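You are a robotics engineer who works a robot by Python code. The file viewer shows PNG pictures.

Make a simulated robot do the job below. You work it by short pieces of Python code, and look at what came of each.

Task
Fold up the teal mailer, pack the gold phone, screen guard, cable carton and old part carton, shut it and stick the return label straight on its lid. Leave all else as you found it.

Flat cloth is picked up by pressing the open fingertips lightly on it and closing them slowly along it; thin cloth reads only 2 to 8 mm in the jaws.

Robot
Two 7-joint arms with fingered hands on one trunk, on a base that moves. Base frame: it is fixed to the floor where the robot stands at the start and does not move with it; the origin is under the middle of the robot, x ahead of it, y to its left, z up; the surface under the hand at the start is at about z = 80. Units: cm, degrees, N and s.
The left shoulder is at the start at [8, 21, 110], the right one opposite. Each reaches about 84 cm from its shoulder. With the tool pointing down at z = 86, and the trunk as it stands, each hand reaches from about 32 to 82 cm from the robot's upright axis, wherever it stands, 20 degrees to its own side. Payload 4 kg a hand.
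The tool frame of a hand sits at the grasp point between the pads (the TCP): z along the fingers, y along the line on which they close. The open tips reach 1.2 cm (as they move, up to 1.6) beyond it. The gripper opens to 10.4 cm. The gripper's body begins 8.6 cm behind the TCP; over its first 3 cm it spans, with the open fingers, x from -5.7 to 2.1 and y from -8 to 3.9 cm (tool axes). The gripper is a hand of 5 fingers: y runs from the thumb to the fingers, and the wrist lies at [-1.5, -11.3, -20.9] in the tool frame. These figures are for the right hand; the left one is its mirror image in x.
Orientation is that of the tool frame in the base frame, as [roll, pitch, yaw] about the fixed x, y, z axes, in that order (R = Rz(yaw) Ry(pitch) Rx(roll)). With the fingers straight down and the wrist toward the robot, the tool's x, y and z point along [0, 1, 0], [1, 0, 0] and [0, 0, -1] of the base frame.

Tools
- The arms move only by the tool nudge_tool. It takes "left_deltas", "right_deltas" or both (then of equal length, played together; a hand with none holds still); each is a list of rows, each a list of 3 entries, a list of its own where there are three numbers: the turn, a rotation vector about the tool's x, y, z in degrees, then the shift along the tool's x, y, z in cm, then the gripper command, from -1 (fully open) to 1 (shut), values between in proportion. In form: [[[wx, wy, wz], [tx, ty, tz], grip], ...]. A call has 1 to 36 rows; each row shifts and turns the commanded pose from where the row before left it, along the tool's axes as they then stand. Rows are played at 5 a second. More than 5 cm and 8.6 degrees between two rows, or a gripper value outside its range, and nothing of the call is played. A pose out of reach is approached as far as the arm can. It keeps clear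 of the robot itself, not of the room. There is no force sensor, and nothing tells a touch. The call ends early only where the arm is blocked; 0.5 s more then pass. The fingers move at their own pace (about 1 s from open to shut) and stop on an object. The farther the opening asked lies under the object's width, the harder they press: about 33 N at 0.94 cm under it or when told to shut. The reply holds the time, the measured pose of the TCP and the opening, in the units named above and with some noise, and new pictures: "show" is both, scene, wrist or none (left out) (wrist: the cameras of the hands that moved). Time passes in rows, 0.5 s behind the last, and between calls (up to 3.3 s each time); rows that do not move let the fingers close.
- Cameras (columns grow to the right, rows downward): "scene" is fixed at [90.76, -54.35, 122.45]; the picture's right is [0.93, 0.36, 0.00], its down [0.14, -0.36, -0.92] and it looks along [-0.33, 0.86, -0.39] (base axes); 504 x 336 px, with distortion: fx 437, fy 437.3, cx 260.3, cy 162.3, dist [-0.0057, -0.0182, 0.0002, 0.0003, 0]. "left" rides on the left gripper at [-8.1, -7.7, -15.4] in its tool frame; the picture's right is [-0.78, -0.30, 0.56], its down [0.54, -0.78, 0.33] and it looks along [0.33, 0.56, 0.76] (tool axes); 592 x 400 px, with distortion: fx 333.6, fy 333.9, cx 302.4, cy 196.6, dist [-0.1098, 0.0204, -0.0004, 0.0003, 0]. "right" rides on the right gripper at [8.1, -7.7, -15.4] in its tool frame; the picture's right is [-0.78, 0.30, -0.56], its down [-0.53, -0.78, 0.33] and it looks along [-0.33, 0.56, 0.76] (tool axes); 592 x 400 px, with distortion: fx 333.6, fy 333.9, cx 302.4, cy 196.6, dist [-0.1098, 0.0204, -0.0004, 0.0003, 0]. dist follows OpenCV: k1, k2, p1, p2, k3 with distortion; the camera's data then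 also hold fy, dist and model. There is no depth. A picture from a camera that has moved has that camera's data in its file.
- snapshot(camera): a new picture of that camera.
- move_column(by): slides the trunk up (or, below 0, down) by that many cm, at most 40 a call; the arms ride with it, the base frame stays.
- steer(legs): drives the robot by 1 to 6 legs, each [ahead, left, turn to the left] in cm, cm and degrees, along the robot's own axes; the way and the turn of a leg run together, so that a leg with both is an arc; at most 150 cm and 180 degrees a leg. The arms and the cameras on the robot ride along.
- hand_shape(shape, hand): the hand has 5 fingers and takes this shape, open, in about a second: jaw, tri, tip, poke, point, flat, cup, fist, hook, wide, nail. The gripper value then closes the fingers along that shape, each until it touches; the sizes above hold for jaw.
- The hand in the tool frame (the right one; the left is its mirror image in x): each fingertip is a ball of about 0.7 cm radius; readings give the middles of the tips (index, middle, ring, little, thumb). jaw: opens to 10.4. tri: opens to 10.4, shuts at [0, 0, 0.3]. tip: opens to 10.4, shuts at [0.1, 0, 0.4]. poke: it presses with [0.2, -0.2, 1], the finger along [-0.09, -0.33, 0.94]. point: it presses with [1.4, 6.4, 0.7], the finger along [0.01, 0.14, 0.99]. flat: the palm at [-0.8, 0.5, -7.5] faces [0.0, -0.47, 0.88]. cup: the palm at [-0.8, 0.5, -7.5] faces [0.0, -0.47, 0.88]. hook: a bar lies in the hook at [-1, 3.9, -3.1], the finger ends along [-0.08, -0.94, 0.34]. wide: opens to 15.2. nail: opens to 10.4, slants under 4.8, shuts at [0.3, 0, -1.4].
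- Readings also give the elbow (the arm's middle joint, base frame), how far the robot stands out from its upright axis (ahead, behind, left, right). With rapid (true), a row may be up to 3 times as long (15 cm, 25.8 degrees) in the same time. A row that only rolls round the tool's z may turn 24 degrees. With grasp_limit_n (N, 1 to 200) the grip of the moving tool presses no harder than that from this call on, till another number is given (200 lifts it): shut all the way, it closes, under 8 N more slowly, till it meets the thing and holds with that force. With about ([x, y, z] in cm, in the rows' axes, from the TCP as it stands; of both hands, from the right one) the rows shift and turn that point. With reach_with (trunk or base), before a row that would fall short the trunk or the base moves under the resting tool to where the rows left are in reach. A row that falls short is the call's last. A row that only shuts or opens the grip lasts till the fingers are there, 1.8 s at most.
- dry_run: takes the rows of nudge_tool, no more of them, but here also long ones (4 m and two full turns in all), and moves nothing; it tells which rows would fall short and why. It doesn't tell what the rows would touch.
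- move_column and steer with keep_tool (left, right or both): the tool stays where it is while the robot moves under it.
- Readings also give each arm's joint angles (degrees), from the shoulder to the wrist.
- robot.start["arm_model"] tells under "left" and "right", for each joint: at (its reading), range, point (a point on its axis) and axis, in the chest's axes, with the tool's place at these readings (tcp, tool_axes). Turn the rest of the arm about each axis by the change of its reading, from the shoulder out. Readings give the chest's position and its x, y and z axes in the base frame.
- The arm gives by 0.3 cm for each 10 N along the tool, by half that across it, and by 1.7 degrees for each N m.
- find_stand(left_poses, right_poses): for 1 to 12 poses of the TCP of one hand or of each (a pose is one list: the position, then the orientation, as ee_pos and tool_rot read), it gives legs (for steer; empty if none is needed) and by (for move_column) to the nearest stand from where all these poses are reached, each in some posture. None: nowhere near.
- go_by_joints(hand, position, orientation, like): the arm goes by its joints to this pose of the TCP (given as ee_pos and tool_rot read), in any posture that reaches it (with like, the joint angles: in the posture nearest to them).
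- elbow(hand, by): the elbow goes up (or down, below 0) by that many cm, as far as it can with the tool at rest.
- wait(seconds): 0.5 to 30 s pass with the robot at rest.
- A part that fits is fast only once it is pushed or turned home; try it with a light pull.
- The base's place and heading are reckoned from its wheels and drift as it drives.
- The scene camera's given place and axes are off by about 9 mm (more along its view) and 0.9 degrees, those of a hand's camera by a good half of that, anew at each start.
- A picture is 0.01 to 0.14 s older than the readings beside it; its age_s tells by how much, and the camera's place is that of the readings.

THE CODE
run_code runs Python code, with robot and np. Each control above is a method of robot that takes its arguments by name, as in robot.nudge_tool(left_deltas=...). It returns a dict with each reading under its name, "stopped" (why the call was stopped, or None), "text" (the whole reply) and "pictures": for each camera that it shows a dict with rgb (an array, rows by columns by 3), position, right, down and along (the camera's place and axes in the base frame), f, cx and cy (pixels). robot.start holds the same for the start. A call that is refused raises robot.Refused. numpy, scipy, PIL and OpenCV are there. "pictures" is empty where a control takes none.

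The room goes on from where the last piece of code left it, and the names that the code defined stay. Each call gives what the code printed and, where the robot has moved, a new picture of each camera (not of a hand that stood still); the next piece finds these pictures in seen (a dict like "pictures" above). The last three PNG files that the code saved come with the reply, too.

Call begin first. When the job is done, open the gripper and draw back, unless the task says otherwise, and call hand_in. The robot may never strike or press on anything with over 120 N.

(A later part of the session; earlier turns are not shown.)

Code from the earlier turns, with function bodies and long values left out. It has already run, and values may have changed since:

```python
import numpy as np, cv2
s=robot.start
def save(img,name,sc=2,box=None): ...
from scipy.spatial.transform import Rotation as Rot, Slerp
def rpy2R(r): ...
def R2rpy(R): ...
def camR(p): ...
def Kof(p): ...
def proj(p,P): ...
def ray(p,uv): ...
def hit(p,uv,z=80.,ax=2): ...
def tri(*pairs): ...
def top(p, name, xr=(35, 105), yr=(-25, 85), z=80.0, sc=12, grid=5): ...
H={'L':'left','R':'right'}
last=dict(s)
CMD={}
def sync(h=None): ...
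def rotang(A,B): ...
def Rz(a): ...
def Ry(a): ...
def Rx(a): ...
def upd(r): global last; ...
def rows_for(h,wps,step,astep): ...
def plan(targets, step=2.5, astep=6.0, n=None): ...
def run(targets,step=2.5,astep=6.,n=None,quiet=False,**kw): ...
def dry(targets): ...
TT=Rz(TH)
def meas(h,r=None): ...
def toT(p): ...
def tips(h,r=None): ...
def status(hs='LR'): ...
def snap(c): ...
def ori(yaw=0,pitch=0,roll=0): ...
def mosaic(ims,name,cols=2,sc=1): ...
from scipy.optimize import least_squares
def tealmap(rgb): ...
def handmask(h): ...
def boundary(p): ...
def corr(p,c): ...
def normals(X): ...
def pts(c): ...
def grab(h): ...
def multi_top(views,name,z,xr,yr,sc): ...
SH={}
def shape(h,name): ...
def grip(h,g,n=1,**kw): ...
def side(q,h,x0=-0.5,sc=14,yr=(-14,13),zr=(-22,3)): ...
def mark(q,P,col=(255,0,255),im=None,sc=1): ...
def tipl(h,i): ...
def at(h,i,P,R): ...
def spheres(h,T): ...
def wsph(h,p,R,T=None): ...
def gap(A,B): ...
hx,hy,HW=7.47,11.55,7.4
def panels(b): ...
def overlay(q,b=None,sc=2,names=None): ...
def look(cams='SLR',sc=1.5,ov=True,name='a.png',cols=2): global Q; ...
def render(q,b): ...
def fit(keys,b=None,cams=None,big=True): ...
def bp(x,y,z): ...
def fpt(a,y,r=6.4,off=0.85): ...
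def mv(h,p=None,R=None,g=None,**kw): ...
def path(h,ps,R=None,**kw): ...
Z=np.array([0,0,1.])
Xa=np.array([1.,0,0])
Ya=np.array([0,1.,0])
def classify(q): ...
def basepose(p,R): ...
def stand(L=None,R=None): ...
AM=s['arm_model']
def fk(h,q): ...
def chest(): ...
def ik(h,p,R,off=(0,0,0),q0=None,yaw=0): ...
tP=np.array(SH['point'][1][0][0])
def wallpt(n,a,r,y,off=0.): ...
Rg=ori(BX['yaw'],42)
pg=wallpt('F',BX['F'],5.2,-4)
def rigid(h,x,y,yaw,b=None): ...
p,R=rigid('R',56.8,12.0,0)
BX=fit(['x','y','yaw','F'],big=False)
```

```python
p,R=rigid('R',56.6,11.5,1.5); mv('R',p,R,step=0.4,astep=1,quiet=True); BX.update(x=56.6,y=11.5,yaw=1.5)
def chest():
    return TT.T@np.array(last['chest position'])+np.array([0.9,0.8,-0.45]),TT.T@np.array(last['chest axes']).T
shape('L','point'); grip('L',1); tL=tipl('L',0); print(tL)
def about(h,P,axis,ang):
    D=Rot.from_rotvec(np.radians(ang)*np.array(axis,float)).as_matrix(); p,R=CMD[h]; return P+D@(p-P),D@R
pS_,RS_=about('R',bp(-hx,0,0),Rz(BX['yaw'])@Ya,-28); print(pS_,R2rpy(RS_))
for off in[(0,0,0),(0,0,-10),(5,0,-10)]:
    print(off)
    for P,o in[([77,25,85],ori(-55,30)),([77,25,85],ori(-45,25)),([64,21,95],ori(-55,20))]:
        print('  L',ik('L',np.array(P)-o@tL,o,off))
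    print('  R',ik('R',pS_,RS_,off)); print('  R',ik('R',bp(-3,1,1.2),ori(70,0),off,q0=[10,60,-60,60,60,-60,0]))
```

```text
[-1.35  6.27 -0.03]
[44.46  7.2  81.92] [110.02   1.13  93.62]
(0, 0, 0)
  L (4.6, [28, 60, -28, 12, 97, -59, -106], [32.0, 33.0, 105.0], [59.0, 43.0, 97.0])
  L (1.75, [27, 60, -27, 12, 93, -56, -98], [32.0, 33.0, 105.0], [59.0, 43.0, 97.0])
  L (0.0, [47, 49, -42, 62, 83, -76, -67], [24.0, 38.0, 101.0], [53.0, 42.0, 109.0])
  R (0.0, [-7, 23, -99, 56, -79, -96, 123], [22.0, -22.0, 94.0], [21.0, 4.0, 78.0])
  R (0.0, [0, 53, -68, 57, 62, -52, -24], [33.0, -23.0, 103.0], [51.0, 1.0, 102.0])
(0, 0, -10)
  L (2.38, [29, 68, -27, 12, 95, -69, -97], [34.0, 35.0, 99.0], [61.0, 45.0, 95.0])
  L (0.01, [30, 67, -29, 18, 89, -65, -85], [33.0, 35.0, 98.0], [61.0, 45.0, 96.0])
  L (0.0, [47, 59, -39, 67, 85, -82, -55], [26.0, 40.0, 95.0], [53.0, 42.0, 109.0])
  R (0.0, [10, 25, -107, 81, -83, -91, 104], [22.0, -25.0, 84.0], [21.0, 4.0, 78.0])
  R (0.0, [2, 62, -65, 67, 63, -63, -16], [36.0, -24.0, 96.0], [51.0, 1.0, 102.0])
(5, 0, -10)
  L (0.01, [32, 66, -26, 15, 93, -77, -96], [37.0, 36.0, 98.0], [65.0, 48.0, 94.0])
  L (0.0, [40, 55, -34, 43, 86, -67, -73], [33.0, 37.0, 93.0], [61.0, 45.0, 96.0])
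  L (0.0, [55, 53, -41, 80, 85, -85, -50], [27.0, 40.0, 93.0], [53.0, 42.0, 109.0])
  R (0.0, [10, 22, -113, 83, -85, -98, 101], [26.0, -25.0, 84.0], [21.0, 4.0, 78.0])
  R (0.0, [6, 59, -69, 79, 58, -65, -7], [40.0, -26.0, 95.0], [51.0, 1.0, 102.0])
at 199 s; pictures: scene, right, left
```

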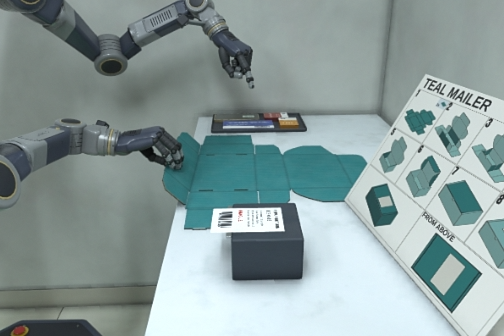

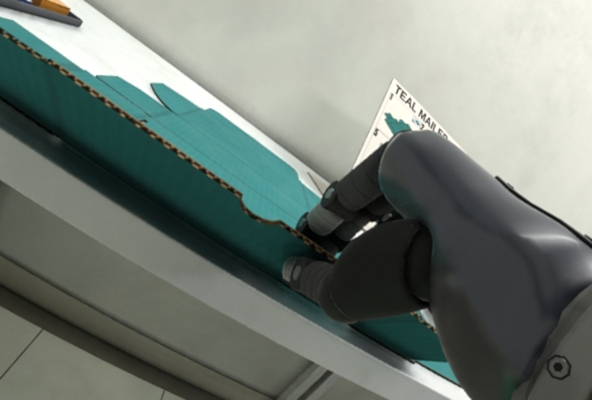

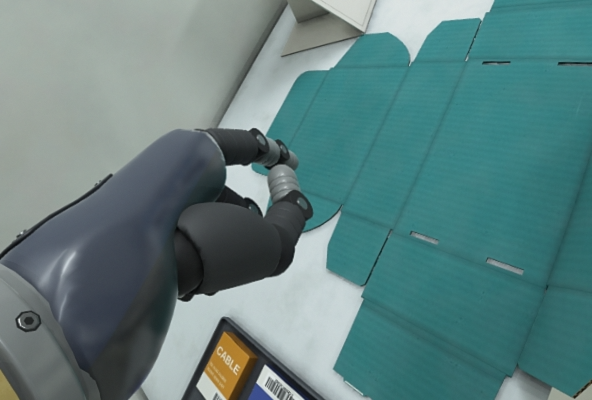

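```python
r=upd(robot.move_column(by=-10,keep_tool='both')); print(r['stopped']); status(); 
r=upd(robot.steer(legs=[[3,0,0]],keep_tool='both')); print(r['stopped'],r['robot x, y, heading']); status()
pin0=(CMD['R'][0].copy(),CMD['R'][1].copy())
P=bp(-hx,0,0); ax=Rz(BX['yaw'])@Ya
wp=[(about('R',P,ax,-a)[0],about('R',P,ax,-a*0.6)[1],None) for a in range(4,29,4)]
print(dry({'R':wp}).split('\n')[0])
run({'R':wp},step=0.5,astep=2); print(last['right_opening'])
```

```text
None
L pos [59.91 28.42 98.  ] err [-0.09  0.42  0.  ] aerr 0.1 open 0.0 j [49, 69, -43, 78, 73, -88, -26] elb [ 25.  42. 100.]
R pos [45.84  7.29 84.02] err [-0.01  0.05  0.07] aerr 0.2 open 0.02 j [9, 26, -90, 102, -52, -84, 78] elb [ 20. -25.  85.]
None [2.82, 1.18, 24.1]
L pos [59.81 28.4  98.01] err [-0.19  0.4   0.01] aerr 0.2 open 0.0 j [53, 66, -43, 86, 73, -90, -24] elb [26. 43. 98.]
R pos [45.86  7.31 84.01] err [0.01 0.07 0.06] aerr 0.3 open 0.02 j [9, 23, -93, 104, -56, -87, 78] elb [ 22. -25.  84.]
every row is in reach
R pos [44.48  7.05 82.03] err [ 0.02 -0.15  0.11] aerr 0.2 open 0.02 j [15, 22, -109, 92, -76, -91, 95] elb [ 22. -26.  85.]
0.02
at 207 s; pictures: scene, right
```

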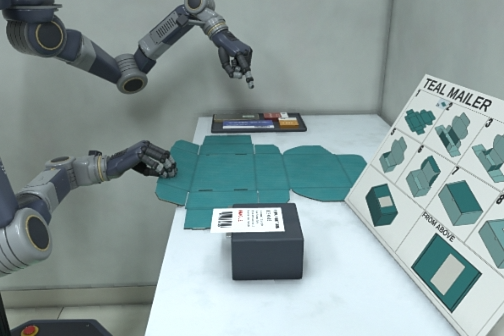

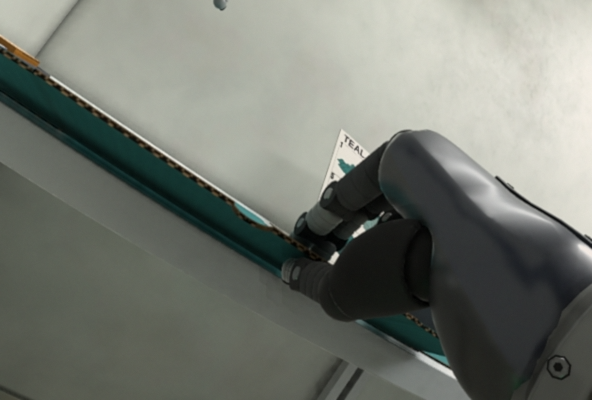

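```python
grip('R',-0.6); upd(robot.wait(seconds=1))
Q={c_:grab(c_) for c_ in 'SLR'}; BX['F']=35; BX=fit(['x','y','yaw'],cams='SL',big=False); BX=fit(['F'],cams='SR'); look('SR',sc=1.3)
```

```text
fit 1284 {'x': 56.8, 'y': 11.0, 'yaw': -1.1}
fit 2714 {'F': 30.0}
at 209 s; pictures: scene, right, a.png
```

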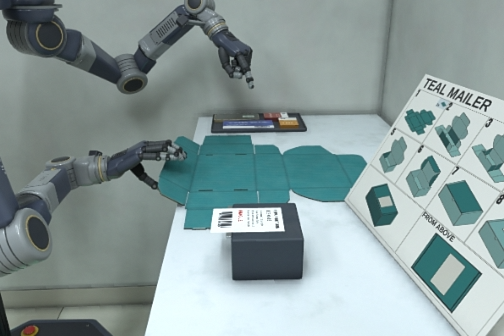

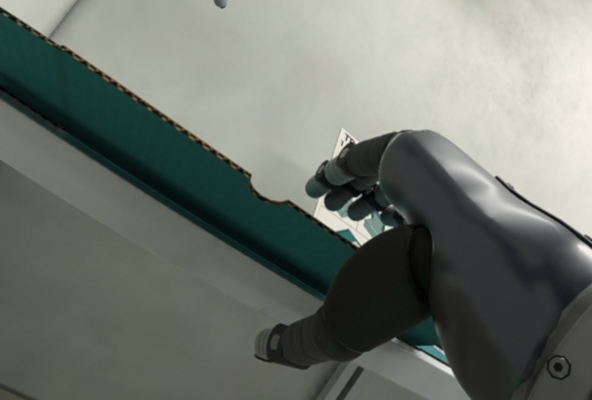

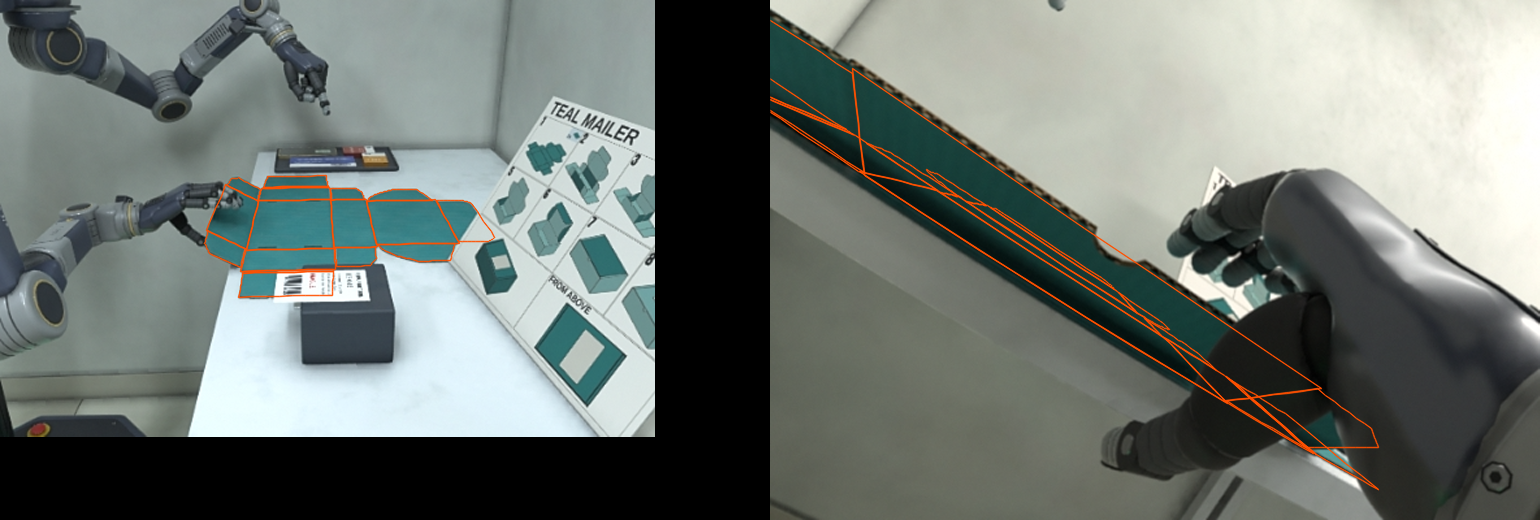

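```python
p,R=CMD['R']; mv('R',p-4*R[:,2],quiet=True); mv('R',p-4*R[:,2]+12*Z,quiet=True)
shape('L','nail'); grip('L',0.1); 
RH=ori(65,0); pH=bp(-2.2,0.5,1.25)
run({'R':[([50,0,97],ori(30,15),-1),(pH+8*Z,RH,-1)]},step=4,astep=8)
tL=tipl('L',4); print(last['left_fingertips'])
Q={c_:grab(c_) for c_ in 'SLR'}; BX=fit(['x','y','yaw','F'],big=False); pH=bp(-2.2,0.5,1.25)
def lidpose(th,r,yl,pitch,roll,off=0.8,yaw=-55):
    R=Ry(-roll)@ori(yaw,pitch); return wallpt('B',th,r,yl,off)-R@tL,R
for th,yl,pi,ro in[(3,15,4,0),(12,14.6,25,0),(30,14.3,30,8),(60,14,30,35),(95,13.6,30,65)]:
    p,R=lidpose(th,12.9,yl,pi,ro); S=wsph('L',p,R)
    print(th,p,gap(S,wsph('R',pH,RH)),round((S[:,2]-S[:,3]).min(),1),ik('L',p,R))
look('LR',sc=1)
```

```text
R pos [54.64 11.32 89.46] err [ 0.05 -0.18  0.06] aerr 0.4 open 10.38 j [-2, 60, -48, 79, 50, -81, -7] elb [ 36. -22.  95.]
[[-0.04, 3.08, -1.42], [0.86, -0.41, -4.7], [2.48, -0.7, -5.52], [3.58, -0.82, -6.2], [-0.1, -3.07, -1.4]]
fit 2354 {'x': 56.7, 'y': 11.1, 'yaw': -1.1, 'F': 31.0}
3 [79.23 23.15 78.84] (np.float64(10.6), (0, 36)) 79.3 (2.33, [17, 73, -42, 12, 80, -61, -75], [40.0, 30.0, 102.0], [69.0, 33.0, 99.0])
12 [79.21 22.58 82.08] (np.float64(11.0), (0, 24)) 81.3 (1.32, [21, 70, -28, 12, 91, -64, -90], [38.0, 31.0, 100.0], [68.0, 38.0, 97.0])
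30 [77.92 22.32 86.51] (np.float64(10.9), (0, 24)) 85.2 (0.01, [25, 65, -24, 23, 94, -68, -94], [37.0, 33.0, 98.0], [66.0, 40.0, 97.0])
60 [73.   22.1  92.34] (np.float64(9.4), (0, 18)) 88.8 (0.0, [34, 45, -21, 58, 100, -65, -106], [29.0, 33.0, 89.0], [57.0, 40.0, 97.0])
95 [64.62 21.85 95.03] (np.float64(8.5), (17, 9)) 82.8 (0.0, [38, 27, -17, 74, 115, -72, -137], [22.0, 29.0, 84.0], [49.0, 39.0, 91.0])
at 219 s; pictures: scene, right, left, a.png
```

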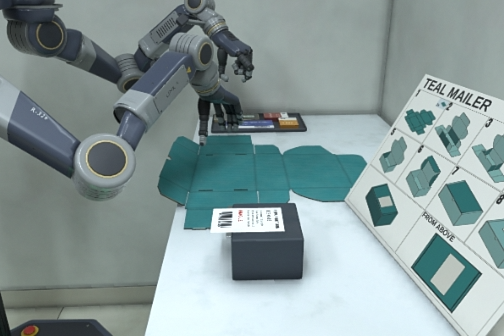

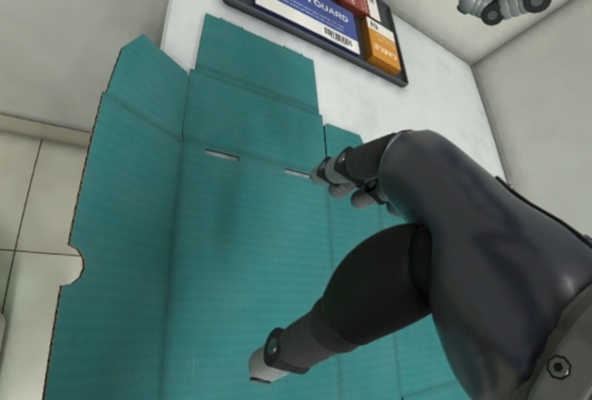

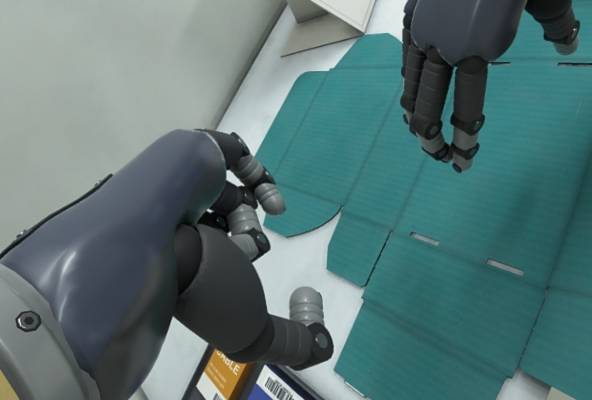

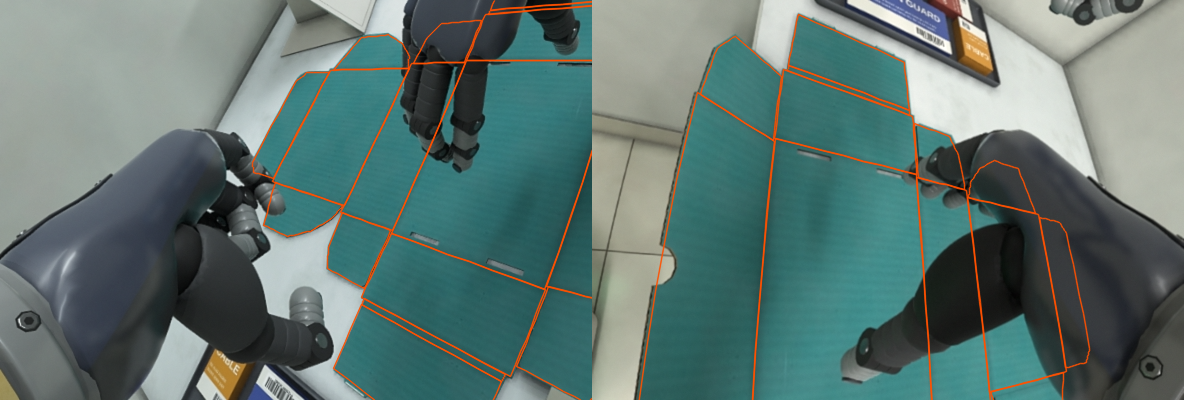

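```python
r=upd(robot.steer(legs=[[6,0,0]],keep_tool='both')); print(r['stopped'],r['robot x, y, heading']); status()
Q={c_:grab(c_) for c_ in 'SLR'}; BX=fit(['x','y','yaw'],cams='LR',big=False); pH=bp(-2.2,0.5,1.25)
mv('R',pH+1.5*Z,quiet=True); mv('R',pH-0.4*Z,step=0.7)
RN=ori(-55,4); dN=Rz(-55)@Xa; E=bp(hx+7.4+4.9,10.35+5.65,0); E[2]=0
def touch(h,P,R,t,z0,z1,thr=0.15,dz=0.15):
    for z in np.arange(z0,z1-1e-6,-dz):
        mv(h,np.array([P[0],P[1],z])-R@t,R,quiet=True); e=meas(h)[0][2]-CMD[h][0][2]
        if e>thr: break
    print('touch cmd z %.2f err %.2f'%(z,e),tips(h)[[0,4]]); return z
P=E-1.8*dN
run({'L':[(P+88*Z-RN@tL,RN,None),(P+81.5*Z-RN@tL,RN,None)]},step=3)
zt=touch('L',P,RN,tL,81.2,80.2); status('L')
q=grab('L'); save(overlay(q,sc=3),'a.png',1,(600,450,1300,1150))
```

```text
None [8.17, 3.41, 24.0]
L pos [60.04 28.25 97.96] err [ 0.04  0.25 -0.04] aerr 0.1 open 4.61 j [58, 61, -42, 98, 74, -96, -20] elb [30. 44. 96.]
R pos [54.85 11.53 89.51] err [0.26 0.03 0.11] aerr 0.5 open 10.38 j [0, 55, -51, 91, 48, -85, 0] elb [ 41. -23.  94.]
fit 1598 {'x': 56.8, 'y': 11.0, 'yaw': -1.1}
R pos [54.82 11.42 81.33] err [ 0.23 -0.08  0.33] aerr 0.6 open 10.37 j [3, 44, -55, 89, 41, -75, -6] elb [ 37. -24.  90.]
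L pos [78.01 25.92 80.42] err [0.3 0.4 0.1] aerr 0.3 open 4.61 j [28, 67, -42, 32, 76, -73, -68] elb [41. 35. 99.]
touch cmd z 80.45 err 0.23 [[79.48 23.45 81.14]
 [75.83 28.54 80.84]]
L pos [77.81 25.91 79.5 ] err [0.1  0.39 0.23] aerr 0.2 open 4.65 j [28, 66, -42, 31, 76, -72, -69] elb [41. 35. 99.]
at 231 s; pictures: scene, right, left, a.png
```

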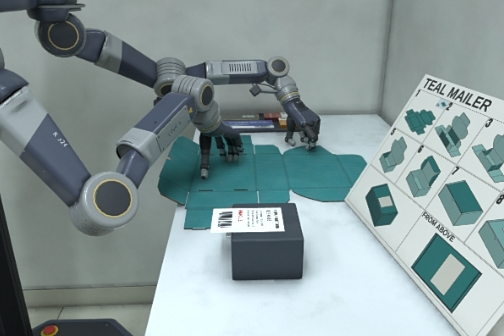

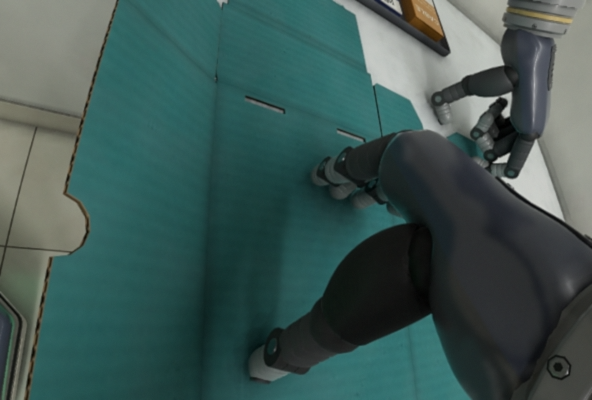

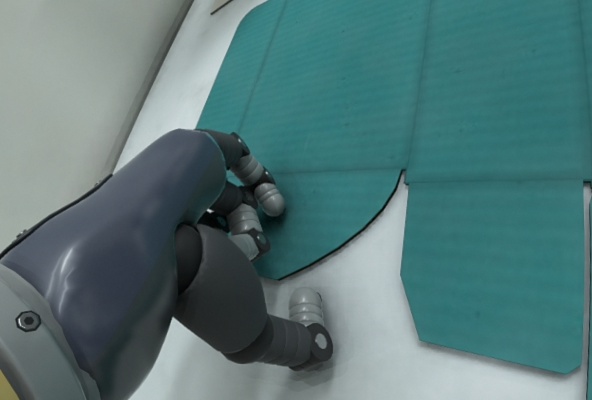

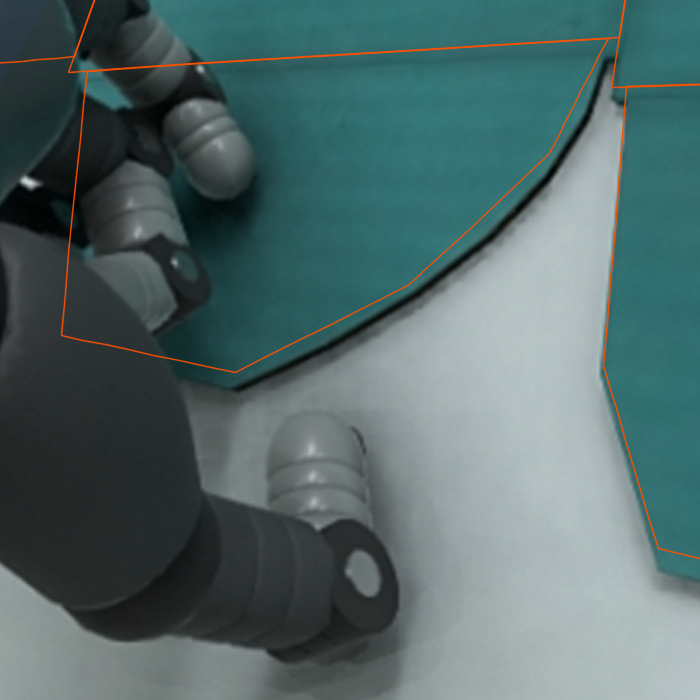

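```python
ims=[]
for d in(-0.9,-0.2,0.8):
    mv('L',E+d*dN+80.5*Z-RN@tL,RN,step=0.3); print(tips('L')[[0,4]].ravel(),tipl('L',4)); ims.append(grab('L')['rgb'][150:380,200:430])
mosaic(ims,'a.png',cols=3,sc=2)
```

```text
L pos [78.34 25.21 79.67] err [0.11 0.43 0.35] aerr 0.1 open 4.74 j [26, 67, -42, 29, 76, -71, -69] elb [41. 34. 99.]
[80.01 22.75 81.3  76.39 27.92 80.83] [-0.05 -3.25 -1.39]
L pos [78.84 24.79 79.59] err [0.2  0.58 0.27] aerr 0.2 open 4.6 j [25, 68, -42, 28, 76, -71, -69] elb [ 41.  33. 100.]
[80.5  22.33 81.22 76.89 27.33 80.7 ] [-0.15 -3.11 -1.33]
L pos [79.37 24.1  79.62] err [0.16 0.71 0.3 ] aerr 0.3 open 4.66 j [23, 68, -41, 26, 76, -70, -69] elb [ 42.  33. 100.]
[81.03 21.63 81.25 77.43 26.64 80.73] [-0.15 -3.11 -1.33]
at 234 s; pictures: scene, left, a.png
```

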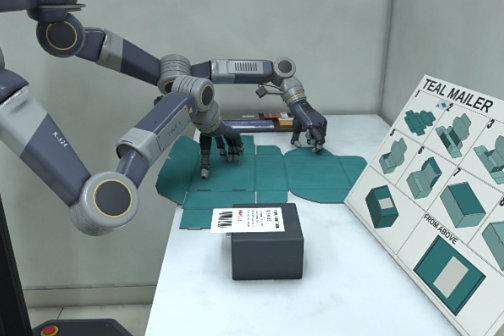

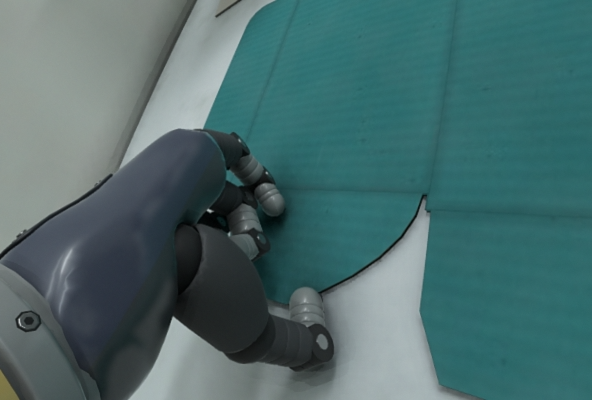

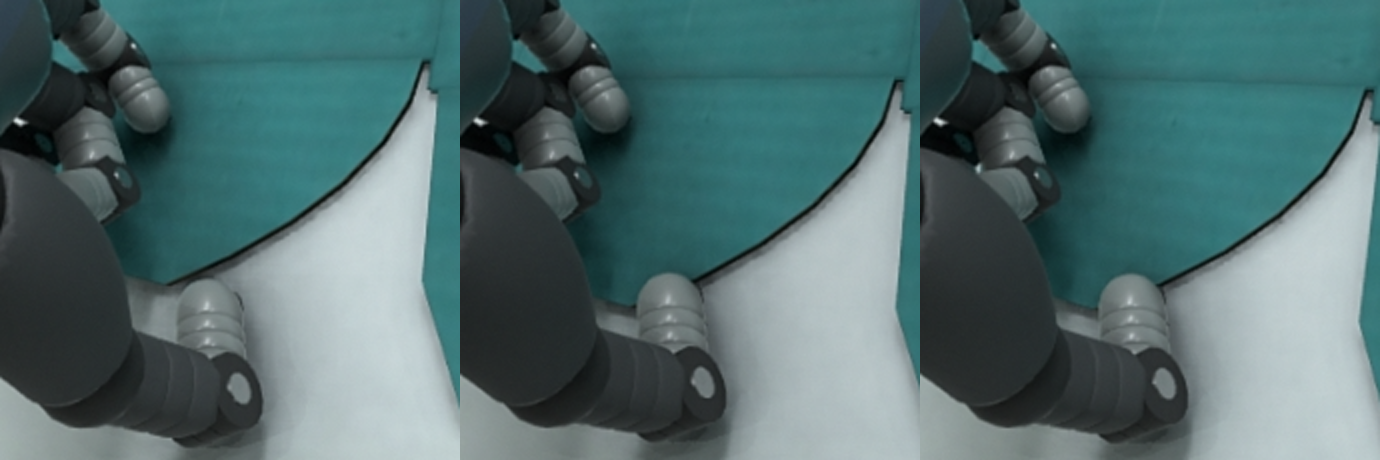

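```python
ims=[]
for d,z,pi in[(1.0,81.0,8),(1.3,81.8,12),(1.5,83,16)]:
    R=ori(-55,pi); mv('L',E+d*dN+z*Z-R@tL,R,step=0.25,astep=1.5,quiet=True); print(tips('L')[[0,4]].ravel()); ims.append(grab('L')['rgb'][150:380,200:430])
mosaic(ims,'a.png',cols=3,sc=2)
```

```text
[81.04 21.27 81.83 77.41 26.37 80.93]
[81.18 21.04 83.   77.6  26.08 81.63]
[81.27 20.99 84.62 77.74 25.93 82.81]
at 239 s; pictures: scene, left, a.png
```

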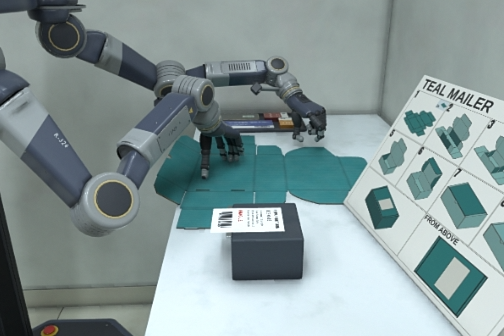

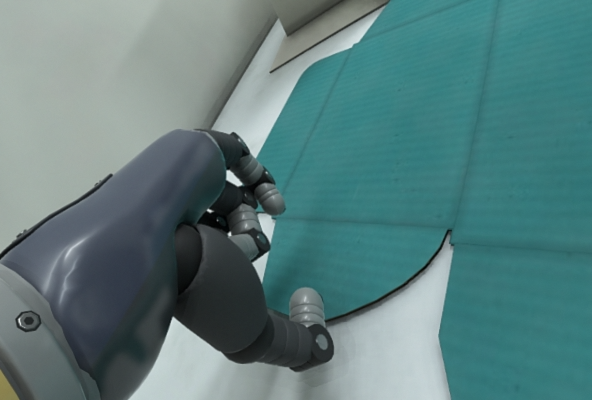

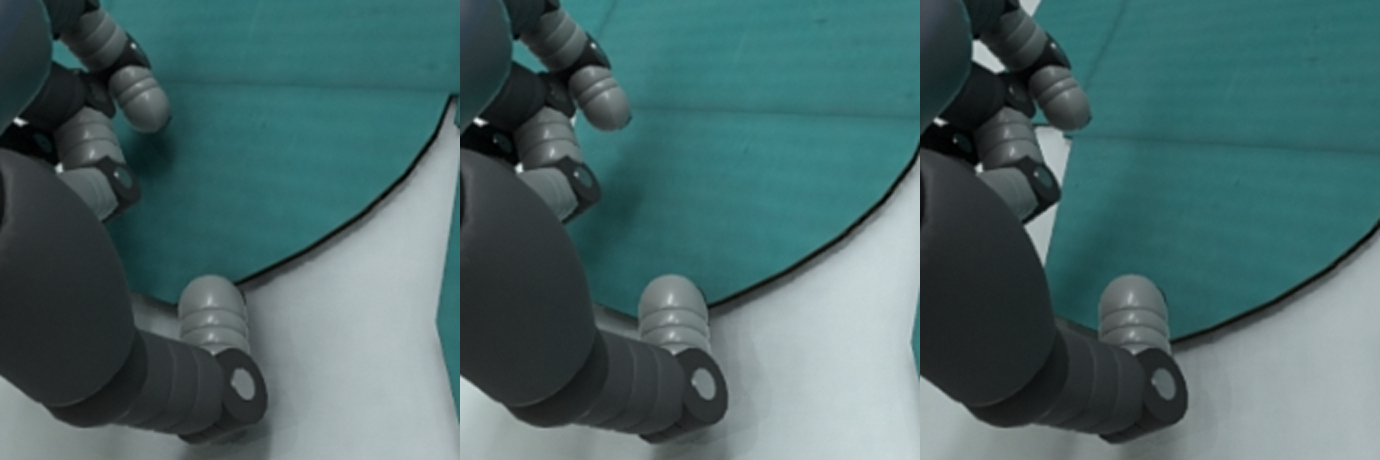

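```python
run({'L':[([72,31,94],ori(-50,15),None)],'R':[(CMD['R'][0]+8*Z,None,None)]},step=3,quiet=True)
shape('L','point'); grip('L',1); tL=tipl('L',0)
run({'R':[([50,2,95],ori(25,20),0.2)]},step=3,astep=8,quiet=True)
Q={c_:grab(c_) for c_ in 'SLR'}; BX.update(yaw=-5); BX=fit(['x','y','yaw','F'])
Rg=ori(BX['yaw']+0,42); pg=wallpt('F',BX['F'],5.4,-2.5); print(pg)
print(dry({'R':[(pg-4*Rg[:,2]+8*Z,Rg,None),(pg-4*Rg[:,2],Rg,None),(pg,Rg,None),(pg+20*Z+5*Xa,Rg,None)]}).split('\n')[0])
print(ik('R',pg-4*Rg[:,2],Rg,q0=[9,23,-93,104,-56,-87,78]))
look('LR',sc=1)
```

```text
fit 1831 {'x': 56.7, 'y': 11.0, 'yaw': -3.8, 'F': 33.0}
[44.58  9.32 83.09]
every row is in reach
(0.0, [-29, 22, -73, 101, -63, -113, 76], [28.0, -17.0, 84.0], [19.0, 9.0, 94.0])
at 246 s; pictures: scene, right, left, a.png
```

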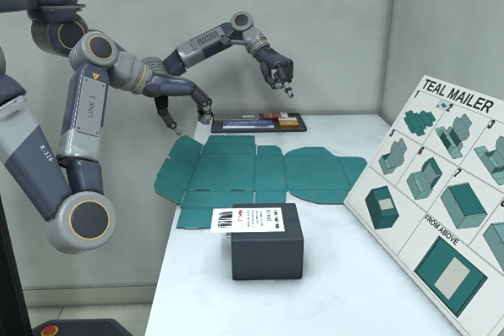

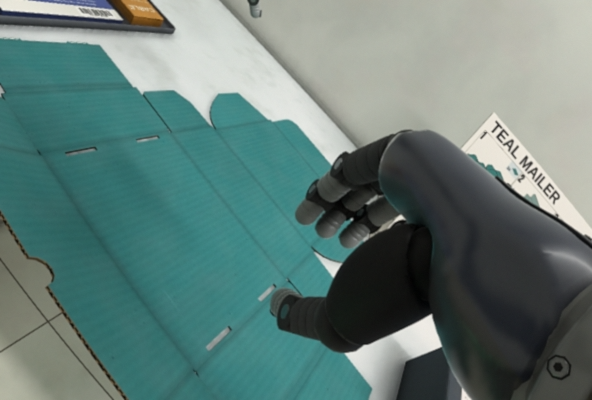

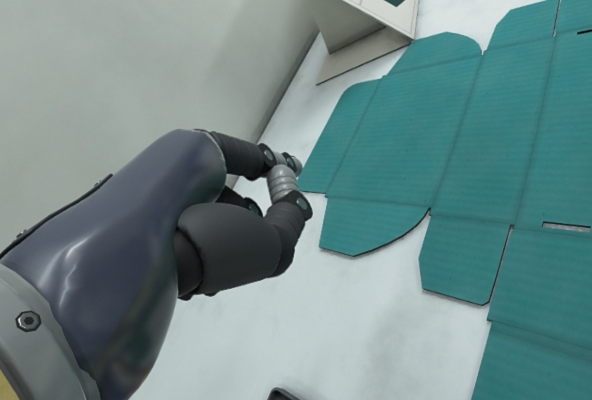

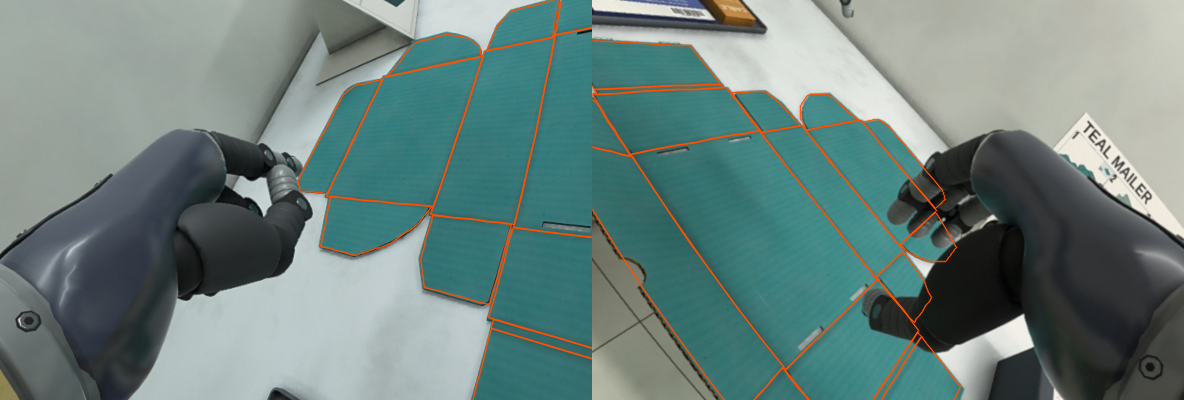

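```python
Rg=ori(BX['yaw'],46)@Ry(22); pg=wallpt('F',BX['F'],5.6,-1.9)
run({'R':[(pg-4*Rg[:,2]+8*Z,Rg,None),(pg-4*Rg[:,2],Rg,None),(pg,Rg,None)]},step=2)
grip('R',1); upd(robot.wait(seconds=0.5)); print(last['right_fingertips'])
p,R=rigid('R',56.3,11.5,2); mv('R',p,R,step=0.4,astep=1,quiet=True); BX.update(x=56.3,y=11.5,yaw=2)
pin0=(p.copy(),R.copy())
path('R',[p+np.array([1.0,0,6]),p+np.array([3,0,12]),p+np.array([6,0,18])],step=1)
```

```text
R pos [44.51  9.95 83.43] err [0.06 0.02 0.23] aerr 0.5 open 4.1 j [23, 21, -120, 105, -67, -87, 101] elb [ 27. -27.  85.]
[[0.58, 0.29, 0.22], [-1.06, 0.47, 0.43], [-2.7, 0.52, -0.01], [-4.27, 0.38, -1.24], [0.0, -0.88, 0.3]]
R pos [ 50.45   9.02 101.36] err [ 0.25 -0.16  0.16] aerr 0.7 open 0.0 j [2, 36, -77, 127, -37, -87, 68] elb [ 34. -24.  87.]
at 258 s; pictures: scene, right
```

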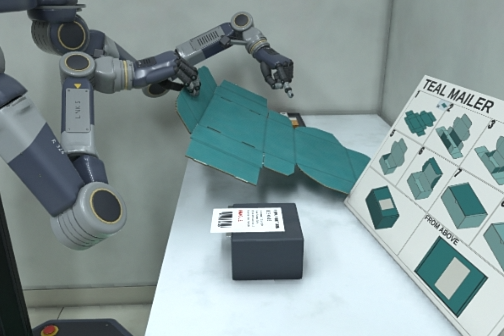

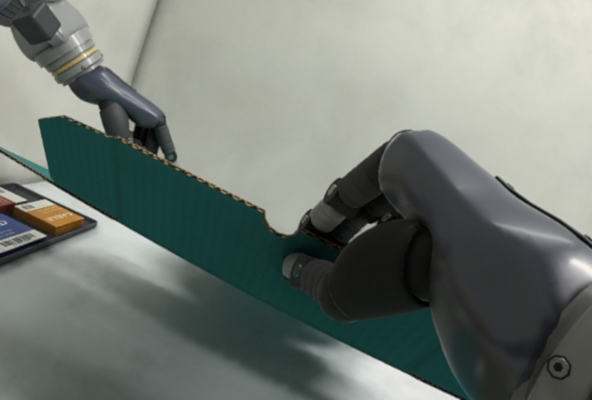

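```python
def bR(b): return Rz(b['yaw'])@Ry(b.get('tilt',0))@Rx(b.get('roll',0))
def panels(b):
    out={}; R0=bR(b); o0=np.array([b['x'],b['y'],80.15+b.get('z',0)])
    def add(n,o,R,pl): out[n]=np.array([o+R@np.array([a,c,0.]) for a,c in pl])
    add('base',o0,R0,[(-hx,-hy),(hx,-hy),(hx,hy),(-hx,hy)])
    for n,sg in(('F',-1),('B',1)):
        o=o0+R0@np.array([sg*hx,0,0]);R=R0@Ry(-sg*b[n]); add(n,o,R,[(0,-11.25),(sg*HW,-11.25),(sg*HW,11.25),(0,11.25)])
        for e,t in(('L',1),('R',-1)):
            add(n+e,o+R@np.array([0,t*11.25,0]),R@Rx(t*b[n+e]),[(sg*.2,0),(sg*.2,t*6.85),(sg*5.6,t*6.85),(sg*6.8,t*4.5),(sg*7.15,0)])
    o=o+R@np.array([HW,0,0]);R=R@Ry(-b['L']); add('L',o,R,[(0,-10.35),(14.45,-10.35),(14.45,10.35),(0,10.35)])
    for e,t in(('L',1),('R',-1)): add('D'+e,o+R@np.array([0,t*10.35,0]),R@Rx(t*b['D'+e]),[(.2,0),(.9,t*2.1),(3,t*4.5),(6.3,t*6.5),(11.5,t*6.5),(13.7,0)])
    add('T',o+R@np.array([14.45,0,0]),R@Ry(-b['T']),[(0,-9.9),(5.3,-9.9),(6.9,-8.3),(6.9,8.3),(5.3,9.9),(0,9.9)])
    for e,t in(('L',1),('R',-1)):
        o=o0+R0@np.array([0,t*hy,0]);R=R0@Rx(t*b['S'+e]); add('S'+e,o,R,[(-7.5,0),(7.5,0),(7.5,t*7.5),(-7.5,t*7.5)])
        o=o+R@np.array([0,t*7.5,0]);R=R@Rx(t*b['P'+e]); add('P'+e,o,R,[(-7.1,0),(7.1,0),(7.1,t*.65),(-7.1,t*.65)])
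        o=o+R@np.array([0,t*.65,0]);R=R@Rx(t*b['I'+e]); add('I'+e,o,R,[(-7.1,0),(7.1,0),(6.8,t*7.2),(-6.8,t*7.2)])
    return out
def fit(keys,b=None,cams=None,big=True):
    b=dict(b or BX); D=[]
    for c_ in (cams or Q):
        q=Q[c_]; te,bg=classify(q); near=cv2.dilate(render(q,b).astype(np.uint8),np.ones((81,81),np.uint8))>0
        D.append((q,te&near,bg))
    def cost(b):
        s_=0
        for q,te,bg in D:
            m=render(q,b); s_+=((te&~m).sum()+(bg&m).sum())*(3 if q['h']=='S' else 1)
        return s_
    from scipy.optimize import minimize
    st=np.array([{'x':0.1,'y':0.1,'z':0.1,'yaw':0.3,'tilt':0.4,'roll':0.4}.get(k,1.2) for k in keys]); v=np.array([b.get(k,0) for k in keys],float)
    f=lambda u: cost({**b,**dict(zip(keys,v+u*st))})+0.3*(u**2).sum()**0.5
    u=np.zeros(len(keys))
    for sc in((8,3) if big else (3,)):
        o=minimize(f,u,method='Nelder-Mead',options=dict(initial_simplex=np.vstack([u,u+np.eye(len(keys))*sc]),xatol=0.4,fatol=3,maxfev=60*len(keys))); u=o.x
    b.update({k:float(a) for k,a in zip(keys,v+u*st)})
    print('fit',int(o.fun),{k:round(b[k],1) for k in keys}); return b
B0=dict(BX); BX.update(x=61,z=13.5,tilt=28,roll=0,B=6,L=4,F=30,SL=-2,SR=-2)
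Q={c_:grab(c_) for c_ in 'SLR'}; BX=fit(['x','y','z','yaw','tilt','roll','B','L','F']); look('SL',sc=1.2); print(panels(BX)['DL'],panels(BX)['BL'])
```

```text
fit 9171 {'x': 59.4, 'y': 10.6, 'z': 13.7, 'yaw': -2.7, 'tilt': 22.5, 'roll': 3.9, 'B': -2.0, 'L': 5.6, 'F': 38.6}
[[74.   20.25 88.46]
 [74.81 22.31 88.36]
 [76.97 24.6  87.83]
 [80.23 26.43 86.89]
 [85.14 26.18 85.2 ]
 [86.75 19.6  84.08]] [[67.33 21.45 91.57]
 [67.82 28.27 91.99]
 [72.73 28.05 89.76]
 [73.65 25.66 89.11]
 [73.64 21.17 88.68]]
at 258 s; pictures: a.png
```

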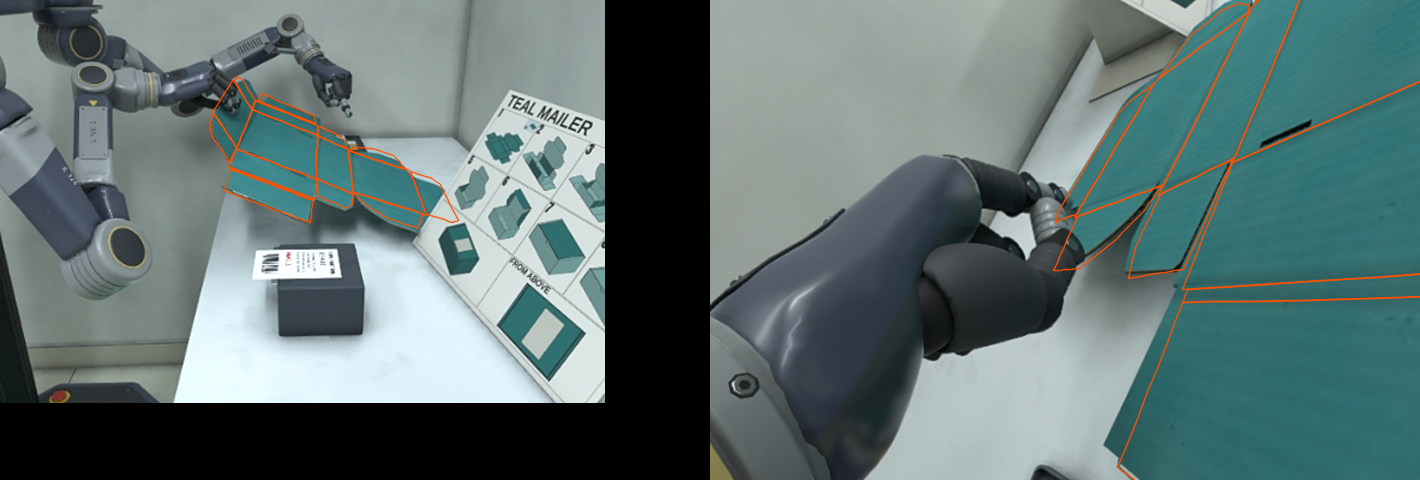

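```python
p,R=pin0; Rn=Rz(4)@R
run({'R':[(p+np.array([1.5,0.5,8.5]),Rn,None)]},step=1)
shape('L','nail'); grip('L',0.1); tL=tipl('L',4)
RN=ori(-55,22)
run({'L':[(np.array([74,31,88])-RN@tL,RN,None)]},step=3)
BX.update(x=57.8,y=11,z=6.5,tilt=11,roll=1,yaw=0,B=0,L=2,F=40)
Q={c_:grab(c_) for c_ in 'SLR'}; BX=fit(['x','y','z','yaw','tilt','roll','B','L'],cams='SL'); look('SL',sc=1.2); print(panels(BX)['DL'])
```

```text
R pos [45.92  9.46 91.82] err [ 0.21 -0.22  0.12] aerr 0.5 open 0.0 j [29, 26, -115, 123, -56, -77, 85] elb [ 28. -30.  86.]
L pos [76.07 28.58 87.69] err [ 0.1   0.32 -0.11] aerr 0.1 open 4.64 j [39, 62, -34, 45, 86, -78, -71] elb [37. 38. 96.]
fit 3023 {'x': 56.5, 'y': 10.7, 'z': 5.9, 'yaw': -4.8, 'tilt': 10.6, 'roll': -0.2, 'B': -7.0, 'L': 11.8}
[[71.93 19.8  82.37]
 [72.8  21.83 82.29]
 [75.09 24.05 82.07]
 [78.53 25.77 81.73]
 [83.68 25.33 81.2 ]
 [85.32 18.67 80.99]]
at 265 s; pictures: scene, right, left, a.png
```

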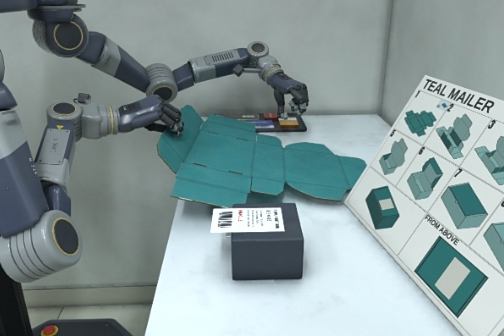

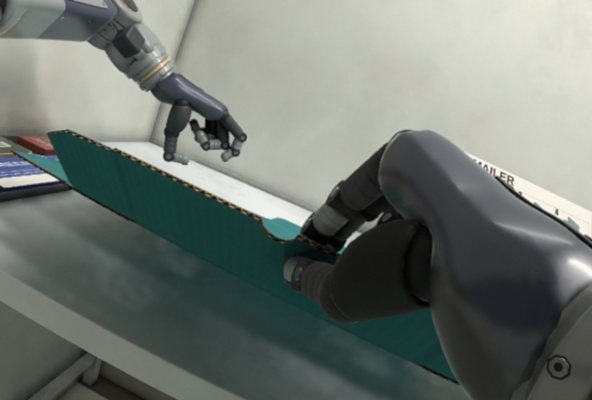

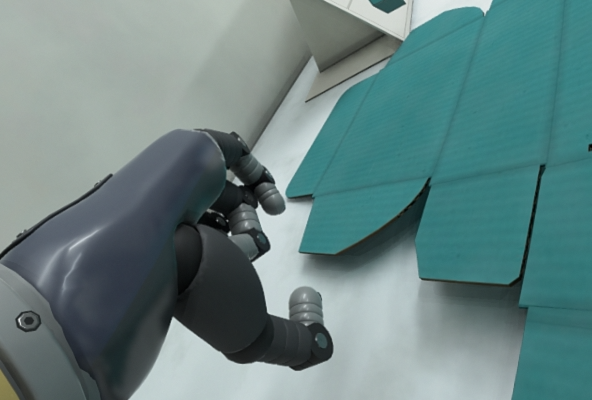

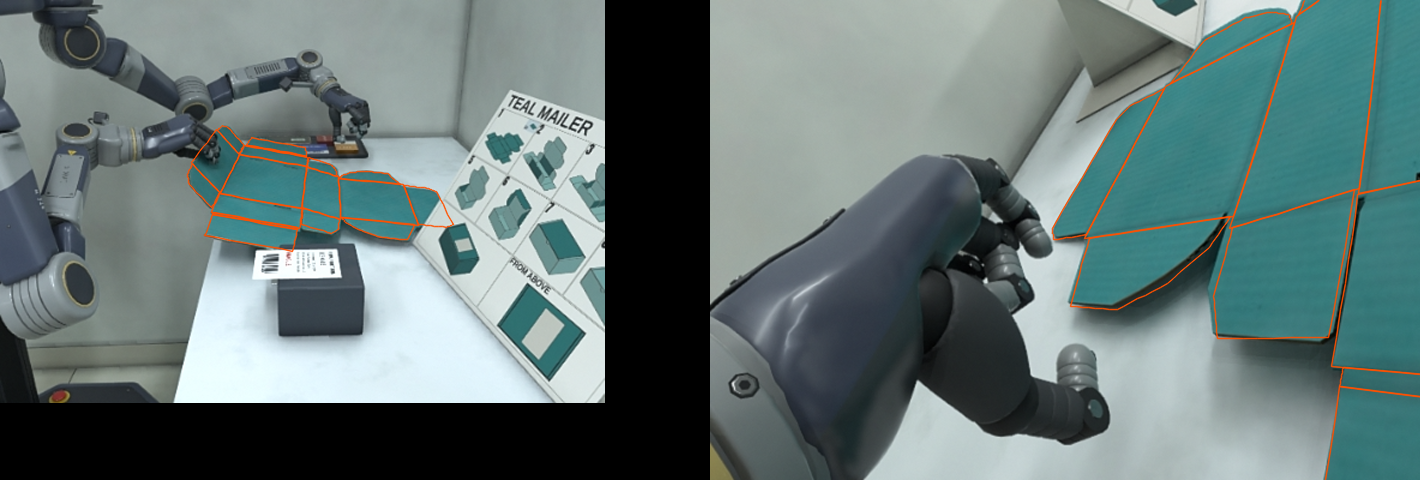

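```python
mv('R',CMD['R'][0]+np.array([0.9,0,3]),step=1,quiet=True)
RN=ori(-57,28); dN=Rz(-57)@Xa; E=np.array([77.3,25.1,0])
P=E-2.2*dN
run({'L':[(P+86*Z-RN@tL,RN,None),(P+81.65*Z-RN@tL,RN,None)]},step=2); print(tips('L')[[0,4]])
ims=[grab('L')['rgb'][120:400,180:460]]
mv('L',E+1.2*dN+81.65*Z-RN@tL,RN,step=0.5); print(tips('L')[[0,4]])
ims.append(grab('L')['rgb'][120:400,180:460]); mosaic(ims,'a.png',sc=1.6)
```

```text
L pos [78.04 24.51 81.79] err [ 0.06  0.38 -0.02] aerr 0.0 open 4.64 j [31, 58, -29, 33, 90, -73, -85] elb [38. 34. 95.]
[[79.14 22.81 84.45]
 [76.13 27.34 81.63]]
L pos [79.95 21.74 81.73] err [ 0.12  0.47 -0.08] aerr 0.0 open 4.64 j [26, 61, -28, 29, 90, -70, -86] elb [40. 33. 96.]
[[81.04 20.04 84.39]
 [78.04 24.58 81.57]]
at 270 s; pictures: scene, right, left, a.png
```

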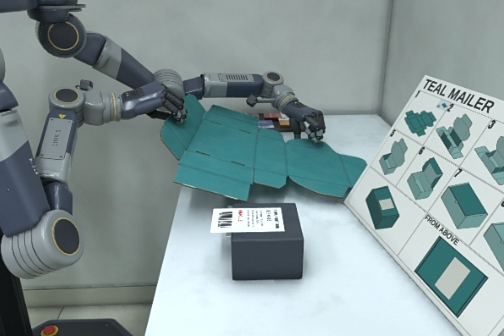

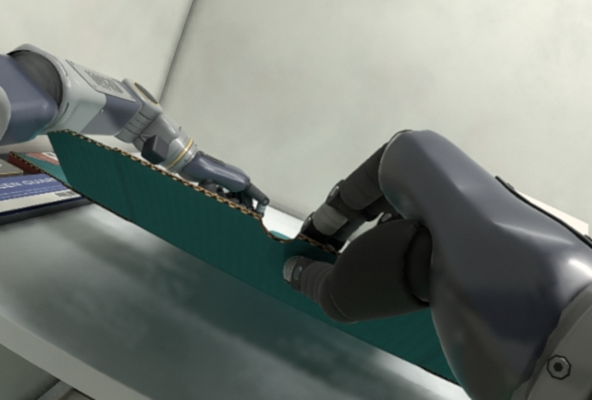

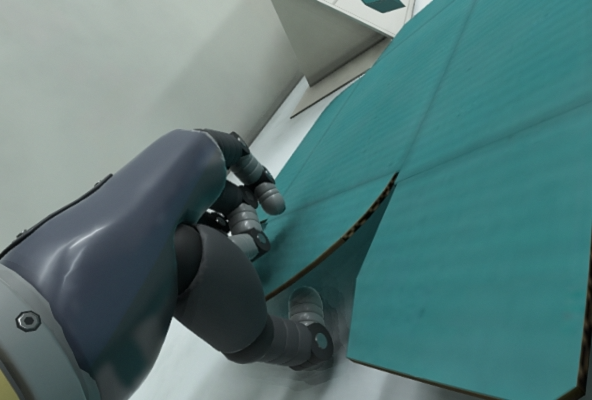

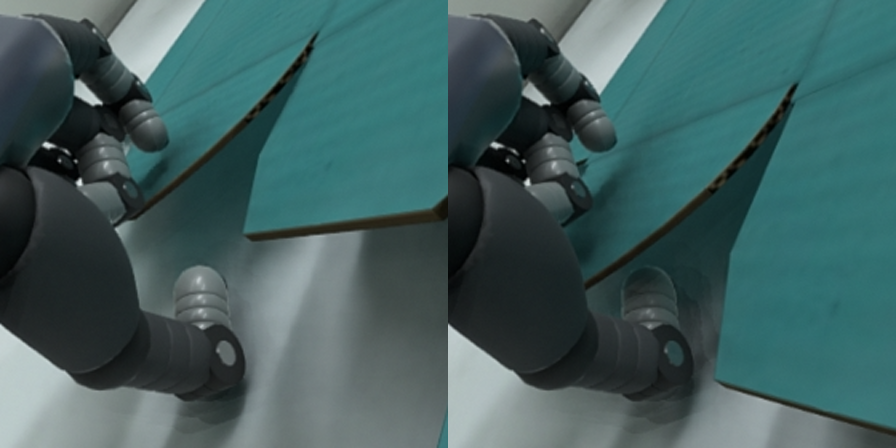

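```python
BX.update(x=57,z=8,tilt=14,B=0,L=3)
Q={c_:grab(c_) for c_ in 'SLR'}; BX=fit(['x','y','z','yaw','tilt','roll','B','L'],cams='SL'); look('SL',sc=1.2); print(panels(BX)['DL'])
for z in(82.5,83,83.5,84): print(hit(Q['L'],[(268,297),(310,266),(345,238)],z).ravel())
```

```text
fit 4189 {'x': 57.2, 'y': 10.7, 'z': 8.0, 'yaw': -4.9, 'tilt': 14.8, 'roll': 0.2, 'B': -0.0, 'L': 3.2}
[[72.61 19.79 84.3 ]
 [73.47 21.82 84.17]
 [75.73 24.04 83.75]
 [79.12 25.76 83.1 ]
 [84.19 25.32 82.05]
 [85.79 18.67 81.59]]
[79.37 25.13 82.5  77.35 23.3  82.5  75.84 21.75 82.5 ]
[78.58 25.37 83.   76.68 23.64 83.   75.25 22.18 83.  ]
[77.8  25.61 83.5  76.01 23.98 83.5  74.66 22.6  83.5 ]
[77.01 25.85 84.   75.34 24.32 84.   74.07 23.03 84.  ]
at 270 s; pictures: a.png
```

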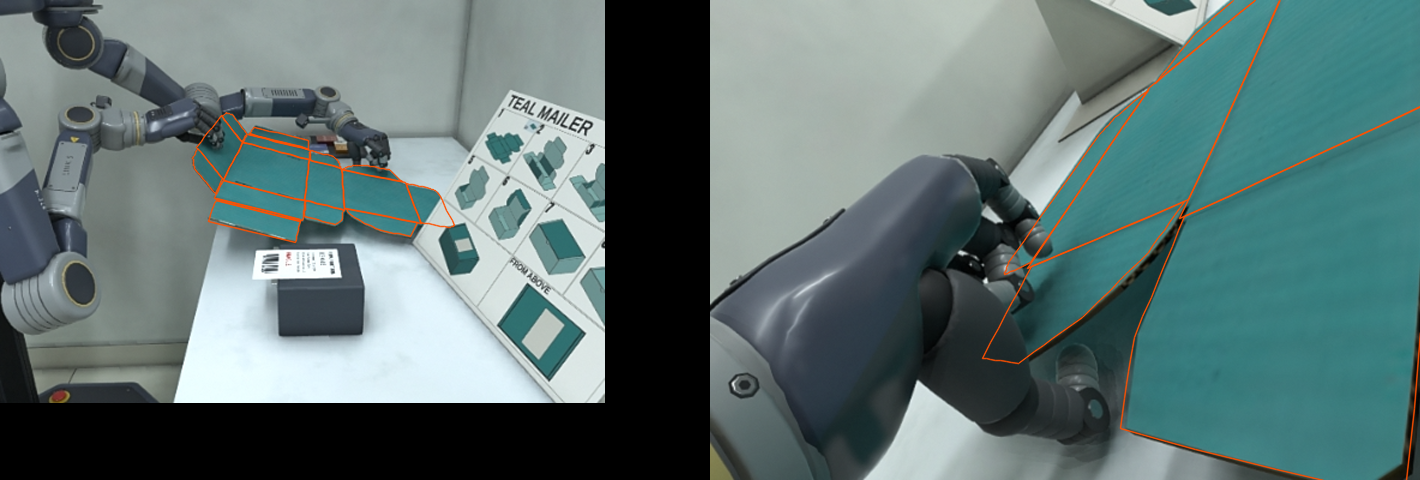

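```python
mv('L',E+2.6*dN+81.65*Z-RN@tL,RN,step=0.5,quiet=True)
p,R=pin0
path('R',[p+np.array([1.3,0.5,6]),p+np.array([0.5,0.5,0.3])],step=0.7)
BX.update(x=56.5,z=0.6,tilt=-4,B=0,L=0,F=36)
Q={c_:grab(c_) for c_ in 'SLR'}; BX=fit(['x','y','z','yaw','tilt','roll'],cams='SL'); look('SL',sc=1.2); print(panels(BX)['DL'][2:5],tips('L')[4])
```

```text
R pos [44.74  9.67 83.79] err [ 0.03 -0.01  0.29] aerr 0.4 open 0.0 j [34, 29, -130, 111, -64, -77, 103] elb [ 29. -31.  86.]
fit 3075 {'x': 56.7, 'y': 10.5, 'z': 0.7, 'yaw': -4.5, 'tilt': -4.3, 'roll': -0.5}
[[75.66 23.88 82.02]
 [79.1  25.61 82.25]
 [84.27 25.21 82.64]] [78.92 23.52 81.53]
at 275 s; pictures: scene, right, left, a.png
```

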